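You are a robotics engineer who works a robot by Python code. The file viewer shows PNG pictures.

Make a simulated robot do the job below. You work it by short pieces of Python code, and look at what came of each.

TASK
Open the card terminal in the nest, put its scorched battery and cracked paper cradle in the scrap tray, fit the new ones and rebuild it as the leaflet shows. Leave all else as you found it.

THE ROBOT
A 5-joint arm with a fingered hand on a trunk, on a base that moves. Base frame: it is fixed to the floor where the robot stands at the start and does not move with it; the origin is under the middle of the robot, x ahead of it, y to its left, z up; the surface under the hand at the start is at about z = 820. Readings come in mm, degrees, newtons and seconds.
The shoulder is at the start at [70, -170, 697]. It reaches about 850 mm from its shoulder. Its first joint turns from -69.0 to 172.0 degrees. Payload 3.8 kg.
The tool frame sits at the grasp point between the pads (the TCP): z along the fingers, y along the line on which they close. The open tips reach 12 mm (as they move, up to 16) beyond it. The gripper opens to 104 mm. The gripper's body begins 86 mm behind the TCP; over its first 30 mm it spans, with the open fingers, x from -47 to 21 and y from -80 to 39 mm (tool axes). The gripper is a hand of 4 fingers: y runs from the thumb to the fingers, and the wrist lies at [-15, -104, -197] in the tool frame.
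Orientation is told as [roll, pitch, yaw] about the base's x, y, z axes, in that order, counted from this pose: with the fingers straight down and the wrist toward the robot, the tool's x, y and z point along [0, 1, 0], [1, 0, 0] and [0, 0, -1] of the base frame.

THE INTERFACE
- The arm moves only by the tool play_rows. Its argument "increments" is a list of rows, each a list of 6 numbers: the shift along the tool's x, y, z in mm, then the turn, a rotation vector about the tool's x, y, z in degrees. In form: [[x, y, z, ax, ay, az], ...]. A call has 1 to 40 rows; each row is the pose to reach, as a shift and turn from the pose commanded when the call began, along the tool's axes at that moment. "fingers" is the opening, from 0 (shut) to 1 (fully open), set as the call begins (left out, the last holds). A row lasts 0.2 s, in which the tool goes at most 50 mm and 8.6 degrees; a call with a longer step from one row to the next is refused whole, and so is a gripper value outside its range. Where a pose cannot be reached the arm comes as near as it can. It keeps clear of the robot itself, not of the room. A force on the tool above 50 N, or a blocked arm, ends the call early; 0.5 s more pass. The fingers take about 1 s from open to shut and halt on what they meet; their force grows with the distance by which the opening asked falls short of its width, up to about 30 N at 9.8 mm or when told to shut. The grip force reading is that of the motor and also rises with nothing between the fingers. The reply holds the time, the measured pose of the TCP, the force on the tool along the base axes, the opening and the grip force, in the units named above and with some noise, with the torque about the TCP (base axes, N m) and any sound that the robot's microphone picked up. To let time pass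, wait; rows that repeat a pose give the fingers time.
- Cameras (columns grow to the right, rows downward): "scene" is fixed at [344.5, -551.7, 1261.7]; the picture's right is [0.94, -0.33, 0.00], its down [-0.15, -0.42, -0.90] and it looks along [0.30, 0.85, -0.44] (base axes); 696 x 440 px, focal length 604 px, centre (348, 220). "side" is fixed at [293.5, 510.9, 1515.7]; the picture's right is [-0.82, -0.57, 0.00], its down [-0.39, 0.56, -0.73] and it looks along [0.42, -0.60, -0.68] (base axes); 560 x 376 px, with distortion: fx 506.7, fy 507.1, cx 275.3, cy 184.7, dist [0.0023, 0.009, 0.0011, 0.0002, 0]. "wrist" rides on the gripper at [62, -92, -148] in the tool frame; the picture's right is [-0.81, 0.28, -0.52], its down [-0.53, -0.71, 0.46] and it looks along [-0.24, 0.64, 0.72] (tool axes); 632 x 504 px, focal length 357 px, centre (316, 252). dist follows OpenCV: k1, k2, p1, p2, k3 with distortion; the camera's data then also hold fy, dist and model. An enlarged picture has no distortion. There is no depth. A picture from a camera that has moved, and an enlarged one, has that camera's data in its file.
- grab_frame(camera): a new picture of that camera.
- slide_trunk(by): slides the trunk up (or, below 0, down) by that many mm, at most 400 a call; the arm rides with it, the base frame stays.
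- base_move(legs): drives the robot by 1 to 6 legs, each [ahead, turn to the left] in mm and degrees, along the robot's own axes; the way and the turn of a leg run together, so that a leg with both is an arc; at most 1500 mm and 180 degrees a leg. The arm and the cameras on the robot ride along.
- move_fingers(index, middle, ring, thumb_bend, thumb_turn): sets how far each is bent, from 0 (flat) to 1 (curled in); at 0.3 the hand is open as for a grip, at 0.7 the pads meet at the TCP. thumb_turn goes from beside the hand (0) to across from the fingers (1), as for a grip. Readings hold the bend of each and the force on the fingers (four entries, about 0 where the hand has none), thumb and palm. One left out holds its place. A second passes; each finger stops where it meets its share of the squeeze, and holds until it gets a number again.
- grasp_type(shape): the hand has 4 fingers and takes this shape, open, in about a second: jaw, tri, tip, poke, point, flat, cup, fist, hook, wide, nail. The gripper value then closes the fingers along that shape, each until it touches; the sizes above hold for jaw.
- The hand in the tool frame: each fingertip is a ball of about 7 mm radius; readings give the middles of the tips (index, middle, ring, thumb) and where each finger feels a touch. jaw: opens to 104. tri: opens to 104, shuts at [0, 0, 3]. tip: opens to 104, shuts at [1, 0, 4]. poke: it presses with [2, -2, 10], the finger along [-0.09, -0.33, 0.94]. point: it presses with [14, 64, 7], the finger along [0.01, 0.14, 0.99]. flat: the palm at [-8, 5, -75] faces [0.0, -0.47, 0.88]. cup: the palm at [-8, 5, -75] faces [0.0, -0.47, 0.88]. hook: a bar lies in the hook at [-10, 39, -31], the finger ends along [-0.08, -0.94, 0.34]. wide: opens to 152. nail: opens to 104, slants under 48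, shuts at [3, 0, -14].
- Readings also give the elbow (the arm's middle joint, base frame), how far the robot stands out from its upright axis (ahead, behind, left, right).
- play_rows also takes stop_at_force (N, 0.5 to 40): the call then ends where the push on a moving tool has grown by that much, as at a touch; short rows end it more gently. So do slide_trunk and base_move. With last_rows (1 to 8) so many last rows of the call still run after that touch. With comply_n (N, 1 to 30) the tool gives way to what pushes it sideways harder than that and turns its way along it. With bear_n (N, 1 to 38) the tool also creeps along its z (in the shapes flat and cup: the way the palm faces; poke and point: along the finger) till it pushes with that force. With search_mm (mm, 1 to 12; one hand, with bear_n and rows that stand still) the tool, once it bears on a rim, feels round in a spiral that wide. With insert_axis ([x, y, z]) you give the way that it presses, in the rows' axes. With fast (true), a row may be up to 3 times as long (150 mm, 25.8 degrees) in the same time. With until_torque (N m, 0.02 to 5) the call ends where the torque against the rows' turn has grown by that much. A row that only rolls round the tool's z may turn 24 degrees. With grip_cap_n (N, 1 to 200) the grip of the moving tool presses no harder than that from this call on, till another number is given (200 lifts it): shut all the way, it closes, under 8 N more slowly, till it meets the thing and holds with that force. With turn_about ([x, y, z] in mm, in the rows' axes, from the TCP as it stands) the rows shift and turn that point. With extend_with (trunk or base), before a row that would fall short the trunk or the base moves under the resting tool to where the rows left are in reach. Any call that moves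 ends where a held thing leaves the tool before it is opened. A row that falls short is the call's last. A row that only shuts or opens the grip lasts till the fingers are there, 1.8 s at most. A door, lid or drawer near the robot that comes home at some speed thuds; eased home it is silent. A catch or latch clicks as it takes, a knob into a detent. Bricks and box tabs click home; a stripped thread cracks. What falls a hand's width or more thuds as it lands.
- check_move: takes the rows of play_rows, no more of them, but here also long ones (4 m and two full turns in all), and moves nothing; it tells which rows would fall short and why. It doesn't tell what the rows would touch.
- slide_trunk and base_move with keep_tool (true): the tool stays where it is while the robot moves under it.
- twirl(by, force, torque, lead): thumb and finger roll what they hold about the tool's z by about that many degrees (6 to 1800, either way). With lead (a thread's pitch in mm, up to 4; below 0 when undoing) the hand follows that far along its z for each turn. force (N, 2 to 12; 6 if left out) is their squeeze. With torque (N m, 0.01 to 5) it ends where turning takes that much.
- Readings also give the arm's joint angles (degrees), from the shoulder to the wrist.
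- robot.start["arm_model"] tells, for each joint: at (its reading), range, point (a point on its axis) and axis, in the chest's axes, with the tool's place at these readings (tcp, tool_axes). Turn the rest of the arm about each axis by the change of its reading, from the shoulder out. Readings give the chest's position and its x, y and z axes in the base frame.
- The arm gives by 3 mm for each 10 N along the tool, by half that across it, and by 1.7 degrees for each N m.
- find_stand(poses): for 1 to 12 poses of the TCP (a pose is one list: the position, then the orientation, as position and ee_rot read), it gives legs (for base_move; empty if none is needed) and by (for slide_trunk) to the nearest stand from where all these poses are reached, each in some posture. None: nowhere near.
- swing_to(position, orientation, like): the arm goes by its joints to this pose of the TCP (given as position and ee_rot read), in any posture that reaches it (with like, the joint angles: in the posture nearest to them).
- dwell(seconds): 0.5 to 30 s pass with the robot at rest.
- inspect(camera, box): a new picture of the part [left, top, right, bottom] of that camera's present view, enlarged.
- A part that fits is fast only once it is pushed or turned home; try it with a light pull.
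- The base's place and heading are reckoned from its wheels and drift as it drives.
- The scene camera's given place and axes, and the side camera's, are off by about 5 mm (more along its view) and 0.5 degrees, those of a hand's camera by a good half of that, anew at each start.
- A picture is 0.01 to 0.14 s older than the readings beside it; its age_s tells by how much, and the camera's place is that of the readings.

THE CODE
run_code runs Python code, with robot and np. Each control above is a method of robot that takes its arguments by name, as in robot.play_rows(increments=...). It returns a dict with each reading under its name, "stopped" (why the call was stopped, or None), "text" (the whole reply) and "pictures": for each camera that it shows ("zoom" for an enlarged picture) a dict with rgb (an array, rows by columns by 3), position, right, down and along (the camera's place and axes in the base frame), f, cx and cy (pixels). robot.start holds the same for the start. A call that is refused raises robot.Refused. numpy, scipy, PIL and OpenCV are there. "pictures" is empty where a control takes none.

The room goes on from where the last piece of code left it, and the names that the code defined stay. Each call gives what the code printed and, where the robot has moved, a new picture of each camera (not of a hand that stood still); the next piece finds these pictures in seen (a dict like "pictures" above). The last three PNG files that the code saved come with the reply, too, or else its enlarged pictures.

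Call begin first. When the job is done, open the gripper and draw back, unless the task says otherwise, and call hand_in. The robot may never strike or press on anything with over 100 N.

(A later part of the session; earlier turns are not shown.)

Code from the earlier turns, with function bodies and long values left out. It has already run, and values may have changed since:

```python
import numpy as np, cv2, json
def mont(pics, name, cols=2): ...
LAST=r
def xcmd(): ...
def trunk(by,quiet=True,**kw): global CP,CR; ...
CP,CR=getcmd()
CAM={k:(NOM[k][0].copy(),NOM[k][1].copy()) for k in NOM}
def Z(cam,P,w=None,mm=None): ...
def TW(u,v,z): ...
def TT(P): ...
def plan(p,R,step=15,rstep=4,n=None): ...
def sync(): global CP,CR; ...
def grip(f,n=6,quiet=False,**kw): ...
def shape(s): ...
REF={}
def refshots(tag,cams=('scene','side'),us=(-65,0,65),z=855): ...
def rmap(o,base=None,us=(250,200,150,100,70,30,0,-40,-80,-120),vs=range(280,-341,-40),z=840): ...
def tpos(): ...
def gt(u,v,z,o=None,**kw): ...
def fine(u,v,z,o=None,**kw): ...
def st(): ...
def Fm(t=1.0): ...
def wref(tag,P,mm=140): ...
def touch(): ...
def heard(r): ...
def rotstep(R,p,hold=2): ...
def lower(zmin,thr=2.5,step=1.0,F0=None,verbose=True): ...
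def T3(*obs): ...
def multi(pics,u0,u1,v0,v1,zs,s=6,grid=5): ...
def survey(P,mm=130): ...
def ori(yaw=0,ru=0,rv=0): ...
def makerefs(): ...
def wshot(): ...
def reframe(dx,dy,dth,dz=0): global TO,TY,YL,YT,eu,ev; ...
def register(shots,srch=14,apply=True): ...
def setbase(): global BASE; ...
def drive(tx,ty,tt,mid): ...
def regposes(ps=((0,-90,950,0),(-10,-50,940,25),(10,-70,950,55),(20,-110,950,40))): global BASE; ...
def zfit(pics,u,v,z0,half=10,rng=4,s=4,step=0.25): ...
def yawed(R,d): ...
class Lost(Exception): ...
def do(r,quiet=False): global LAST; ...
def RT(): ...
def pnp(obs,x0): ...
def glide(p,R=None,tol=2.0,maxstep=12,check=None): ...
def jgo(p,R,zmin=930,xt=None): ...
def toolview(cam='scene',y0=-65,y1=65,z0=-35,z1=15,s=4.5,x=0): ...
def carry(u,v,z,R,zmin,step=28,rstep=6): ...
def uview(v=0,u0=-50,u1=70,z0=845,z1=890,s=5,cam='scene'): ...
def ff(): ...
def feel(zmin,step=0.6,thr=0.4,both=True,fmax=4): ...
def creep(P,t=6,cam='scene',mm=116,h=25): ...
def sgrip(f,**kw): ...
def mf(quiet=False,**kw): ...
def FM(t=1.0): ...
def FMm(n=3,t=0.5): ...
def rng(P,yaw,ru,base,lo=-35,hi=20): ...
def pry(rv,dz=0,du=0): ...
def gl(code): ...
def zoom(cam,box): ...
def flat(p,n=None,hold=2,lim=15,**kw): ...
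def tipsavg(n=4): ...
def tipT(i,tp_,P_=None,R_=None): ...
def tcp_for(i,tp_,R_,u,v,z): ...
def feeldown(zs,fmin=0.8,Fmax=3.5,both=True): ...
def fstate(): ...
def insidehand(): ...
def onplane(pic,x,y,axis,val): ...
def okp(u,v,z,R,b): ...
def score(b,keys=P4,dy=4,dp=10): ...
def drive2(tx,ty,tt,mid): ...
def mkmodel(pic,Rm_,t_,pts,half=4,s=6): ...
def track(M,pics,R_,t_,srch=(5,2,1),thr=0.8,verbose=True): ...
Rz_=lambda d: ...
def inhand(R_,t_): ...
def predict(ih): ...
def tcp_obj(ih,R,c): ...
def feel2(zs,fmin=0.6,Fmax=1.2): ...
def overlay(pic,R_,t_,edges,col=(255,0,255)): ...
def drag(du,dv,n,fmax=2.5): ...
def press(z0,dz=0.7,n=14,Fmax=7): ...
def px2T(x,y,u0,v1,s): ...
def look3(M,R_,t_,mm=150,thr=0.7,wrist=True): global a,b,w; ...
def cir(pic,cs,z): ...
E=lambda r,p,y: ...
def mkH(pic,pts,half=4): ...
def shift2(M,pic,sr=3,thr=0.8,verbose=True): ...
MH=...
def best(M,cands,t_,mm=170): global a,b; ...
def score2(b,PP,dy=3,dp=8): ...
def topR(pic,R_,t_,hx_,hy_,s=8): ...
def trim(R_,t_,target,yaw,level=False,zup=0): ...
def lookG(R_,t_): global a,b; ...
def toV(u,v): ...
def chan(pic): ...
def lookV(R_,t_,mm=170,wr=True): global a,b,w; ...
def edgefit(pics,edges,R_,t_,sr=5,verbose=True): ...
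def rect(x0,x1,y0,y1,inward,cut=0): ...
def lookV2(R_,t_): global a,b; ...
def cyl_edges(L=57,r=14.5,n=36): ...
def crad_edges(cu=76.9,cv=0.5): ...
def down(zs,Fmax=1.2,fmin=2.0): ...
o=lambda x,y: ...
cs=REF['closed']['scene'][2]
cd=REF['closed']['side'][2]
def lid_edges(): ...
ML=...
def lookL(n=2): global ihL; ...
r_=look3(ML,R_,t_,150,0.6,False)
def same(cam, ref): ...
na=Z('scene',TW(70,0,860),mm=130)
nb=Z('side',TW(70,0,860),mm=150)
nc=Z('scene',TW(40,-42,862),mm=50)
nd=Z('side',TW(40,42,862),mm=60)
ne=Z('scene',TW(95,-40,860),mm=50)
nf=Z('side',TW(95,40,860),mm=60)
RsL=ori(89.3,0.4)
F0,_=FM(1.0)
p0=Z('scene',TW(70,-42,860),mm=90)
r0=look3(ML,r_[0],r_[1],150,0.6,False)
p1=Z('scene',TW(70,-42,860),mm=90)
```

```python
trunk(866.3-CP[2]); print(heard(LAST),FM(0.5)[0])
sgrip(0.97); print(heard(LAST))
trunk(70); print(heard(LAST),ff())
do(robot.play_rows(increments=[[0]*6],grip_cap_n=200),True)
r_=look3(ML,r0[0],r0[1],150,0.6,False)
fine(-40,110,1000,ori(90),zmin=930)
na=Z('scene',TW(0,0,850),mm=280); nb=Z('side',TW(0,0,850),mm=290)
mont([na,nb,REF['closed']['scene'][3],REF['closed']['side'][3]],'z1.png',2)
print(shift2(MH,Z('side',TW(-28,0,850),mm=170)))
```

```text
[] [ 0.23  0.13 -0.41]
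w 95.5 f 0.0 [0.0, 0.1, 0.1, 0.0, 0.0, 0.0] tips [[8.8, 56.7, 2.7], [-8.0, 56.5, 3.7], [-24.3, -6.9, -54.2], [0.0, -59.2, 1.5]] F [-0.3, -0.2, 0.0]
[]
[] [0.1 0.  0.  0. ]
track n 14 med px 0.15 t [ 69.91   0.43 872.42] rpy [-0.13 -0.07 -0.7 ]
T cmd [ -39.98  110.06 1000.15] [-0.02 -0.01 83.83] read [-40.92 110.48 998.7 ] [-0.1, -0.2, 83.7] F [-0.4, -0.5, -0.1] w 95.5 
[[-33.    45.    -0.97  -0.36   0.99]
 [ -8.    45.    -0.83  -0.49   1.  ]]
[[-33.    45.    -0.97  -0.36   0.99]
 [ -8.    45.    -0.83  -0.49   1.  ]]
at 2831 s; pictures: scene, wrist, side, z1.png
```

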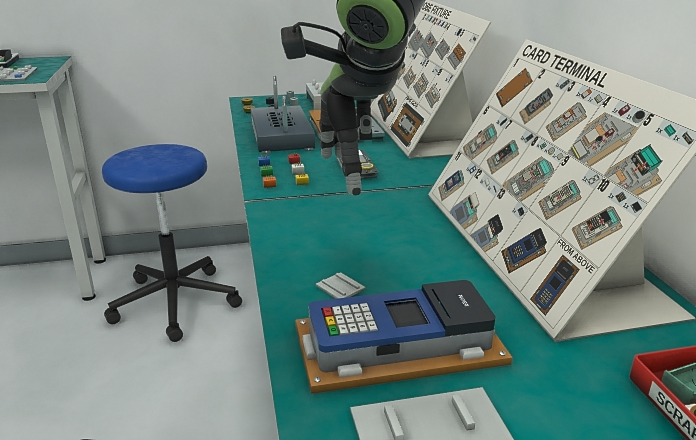

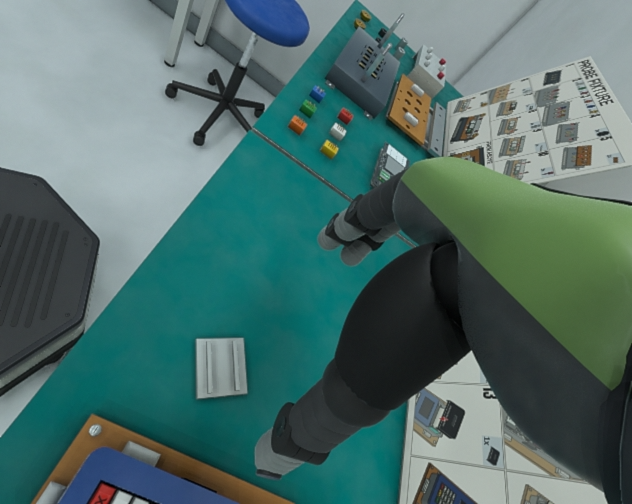

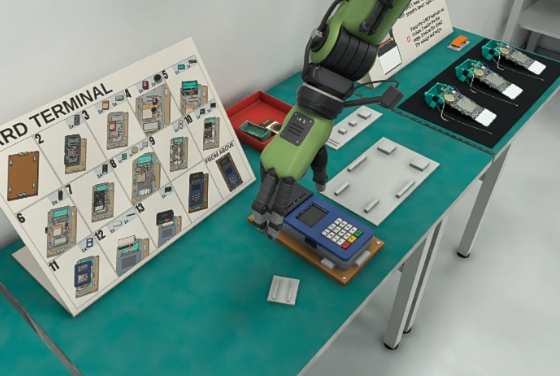

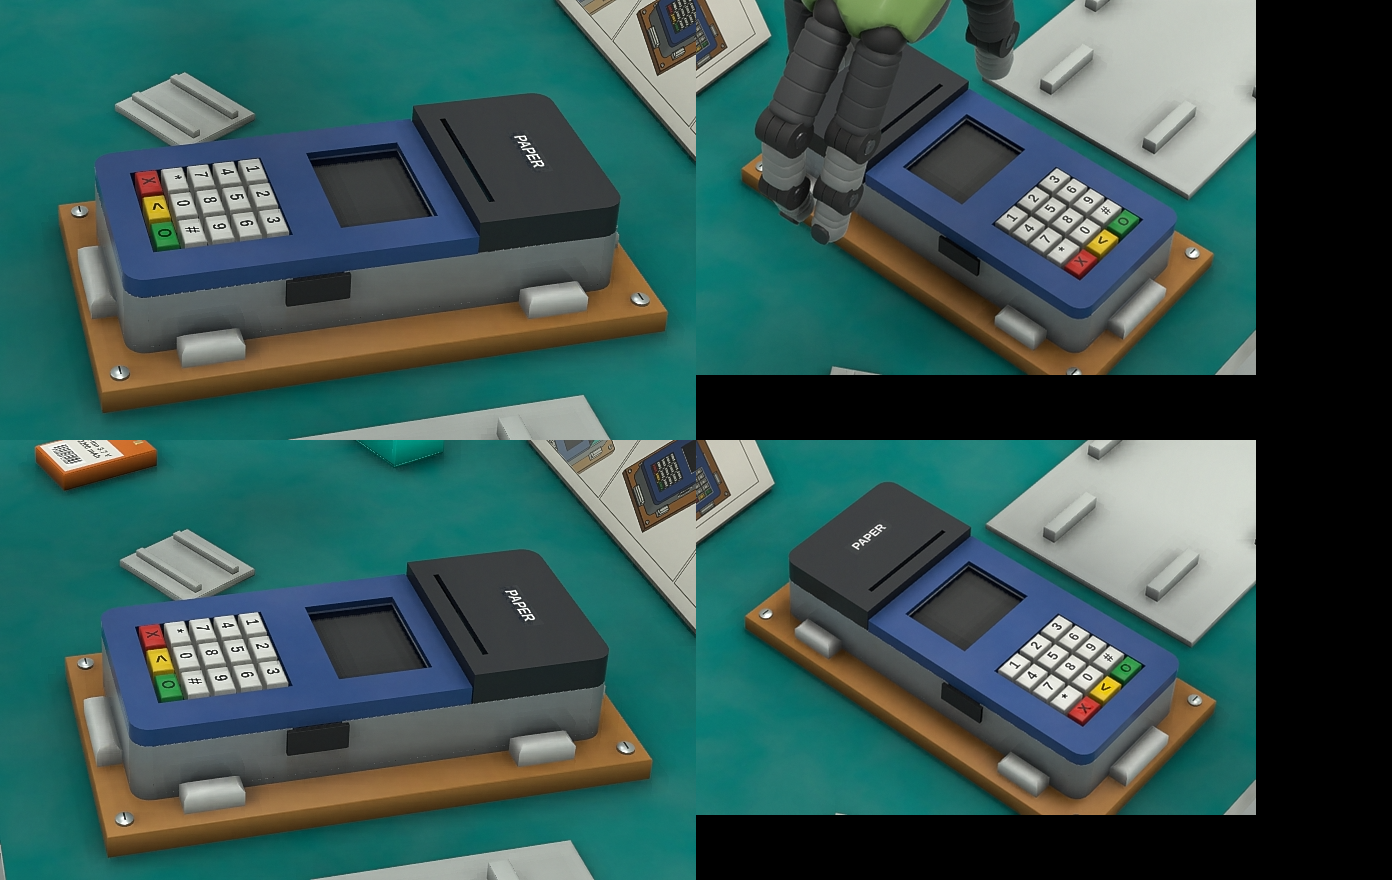

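```python
grip(1.0,n=3)
fine(-150,190,1080,ori(90),zmin=995)
do(robot.dwell(seconds=2),True); print(heard(LAST))
s1=robot.grab_frame(camera='scene')['pictures']['scene']; s2=robot.grab_frame(camera='side')['pictures']['side']
sp=robot.start['pictures']
mont([sp['scene'],s1,sp['side'],s2],'z1.png',2)
t1=robot.inspect(camera='side',box=[210,85,310,155])['pictures']['zoom']
t2=robot.inspect(camera='scene',box=[590,340,696,440])['pictures']['zoom']
mont([t1,t2,Z('side',TW(0,0,850),mm=290),Z('scene',TW(0,0,850),mm=280)],'z2.png',2)
```

```text
w 102.9 f 0.0 [0.0, 0.1, 0.1, 0.1, 0.1, 0.1] tips [[8.8, 56.7, 2.7], [-8.3, 58.9, 4.1], [-24.3, -6.9, -54.2], [-0.2, -60.2, 1.9]] F [-1.2, 0.7, 0.2]
T cmd [-149.9   189.88 1080.02] [-0.02 -0.01 83.84] read [-149.63  189.46 1079.2 ] [-0.1, -0.2, 83.7] F [0.5, 0.0, -0.6] w 102.9 
[]
at 2837 s; pictures: scene, wrist, side, z1.png, z2.png
```

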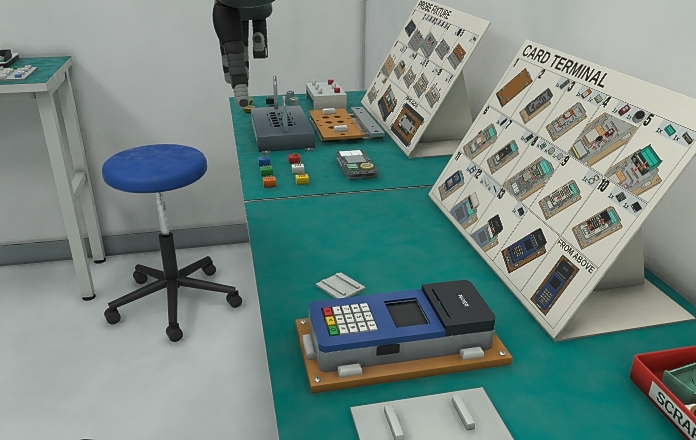

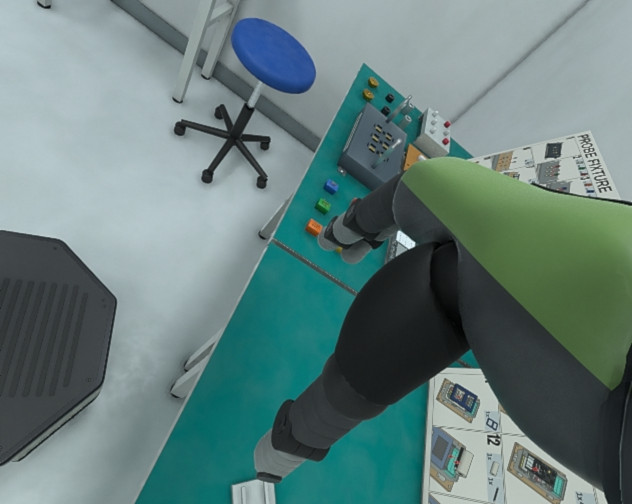

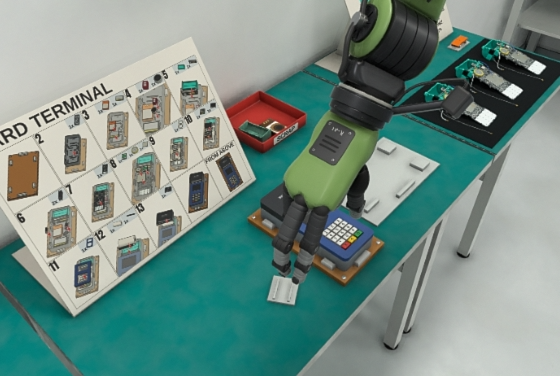

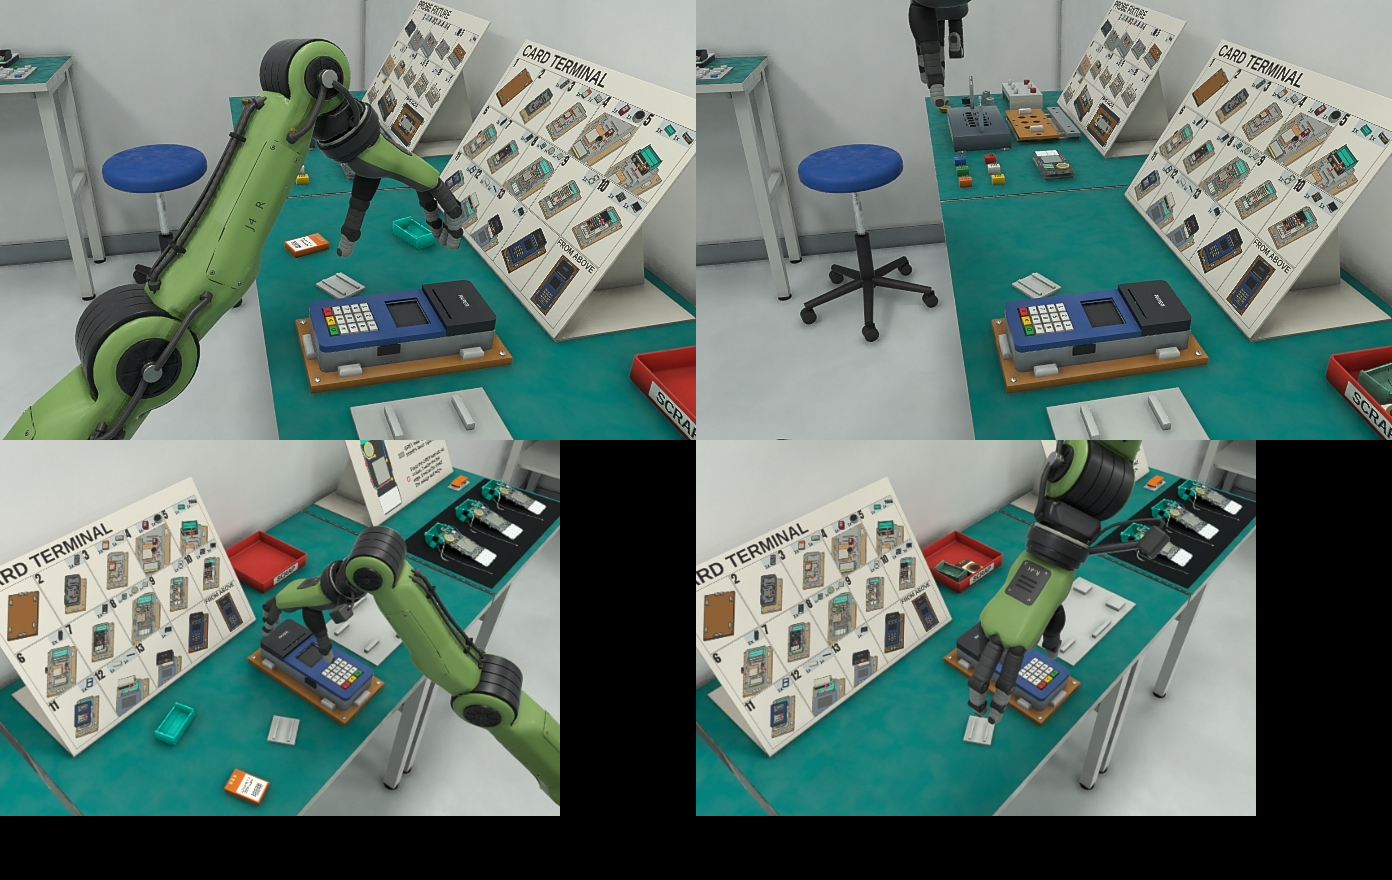

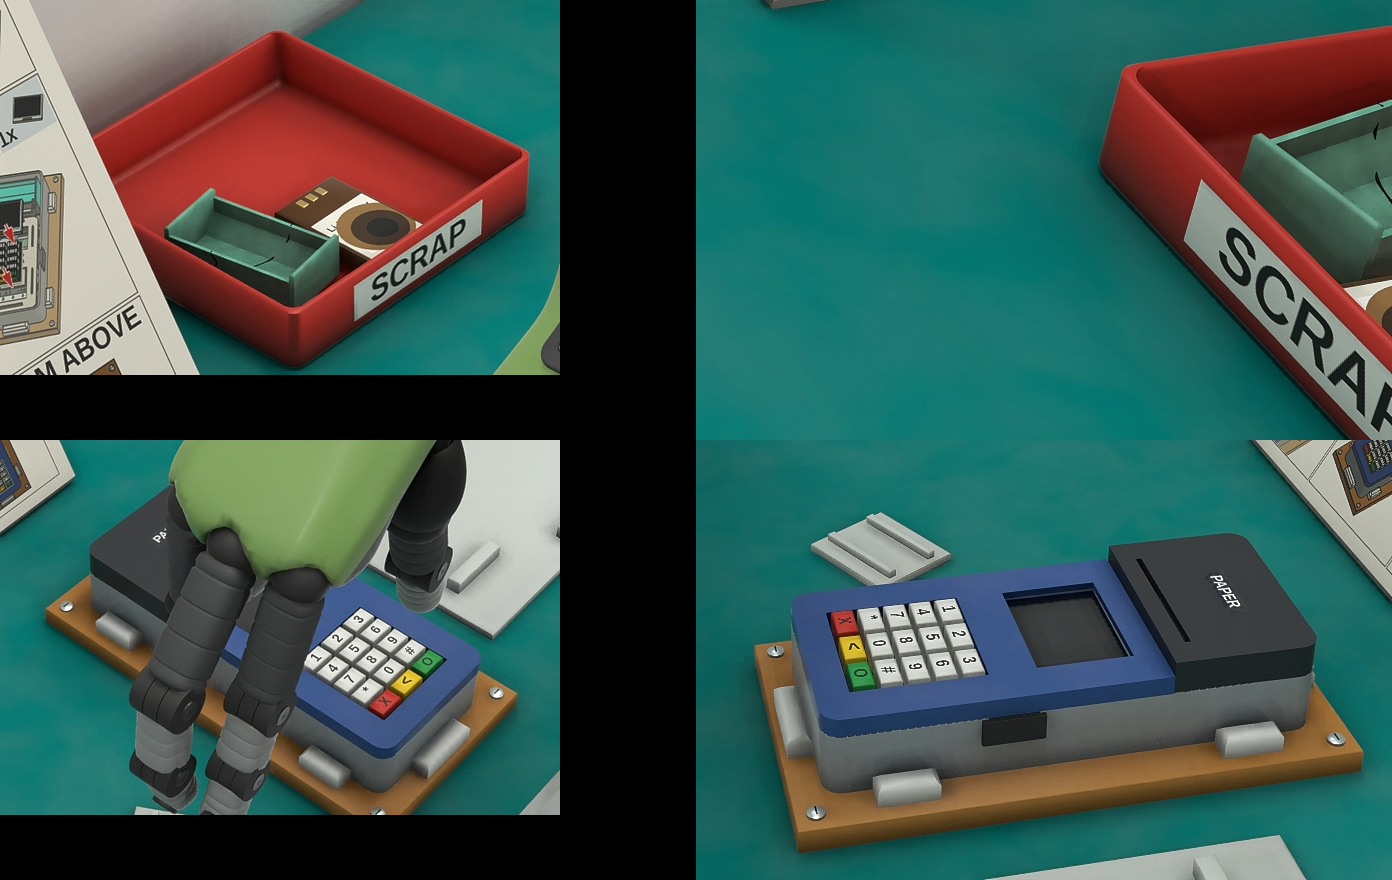

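Request:
hand_in()

```text
Handed in.
```

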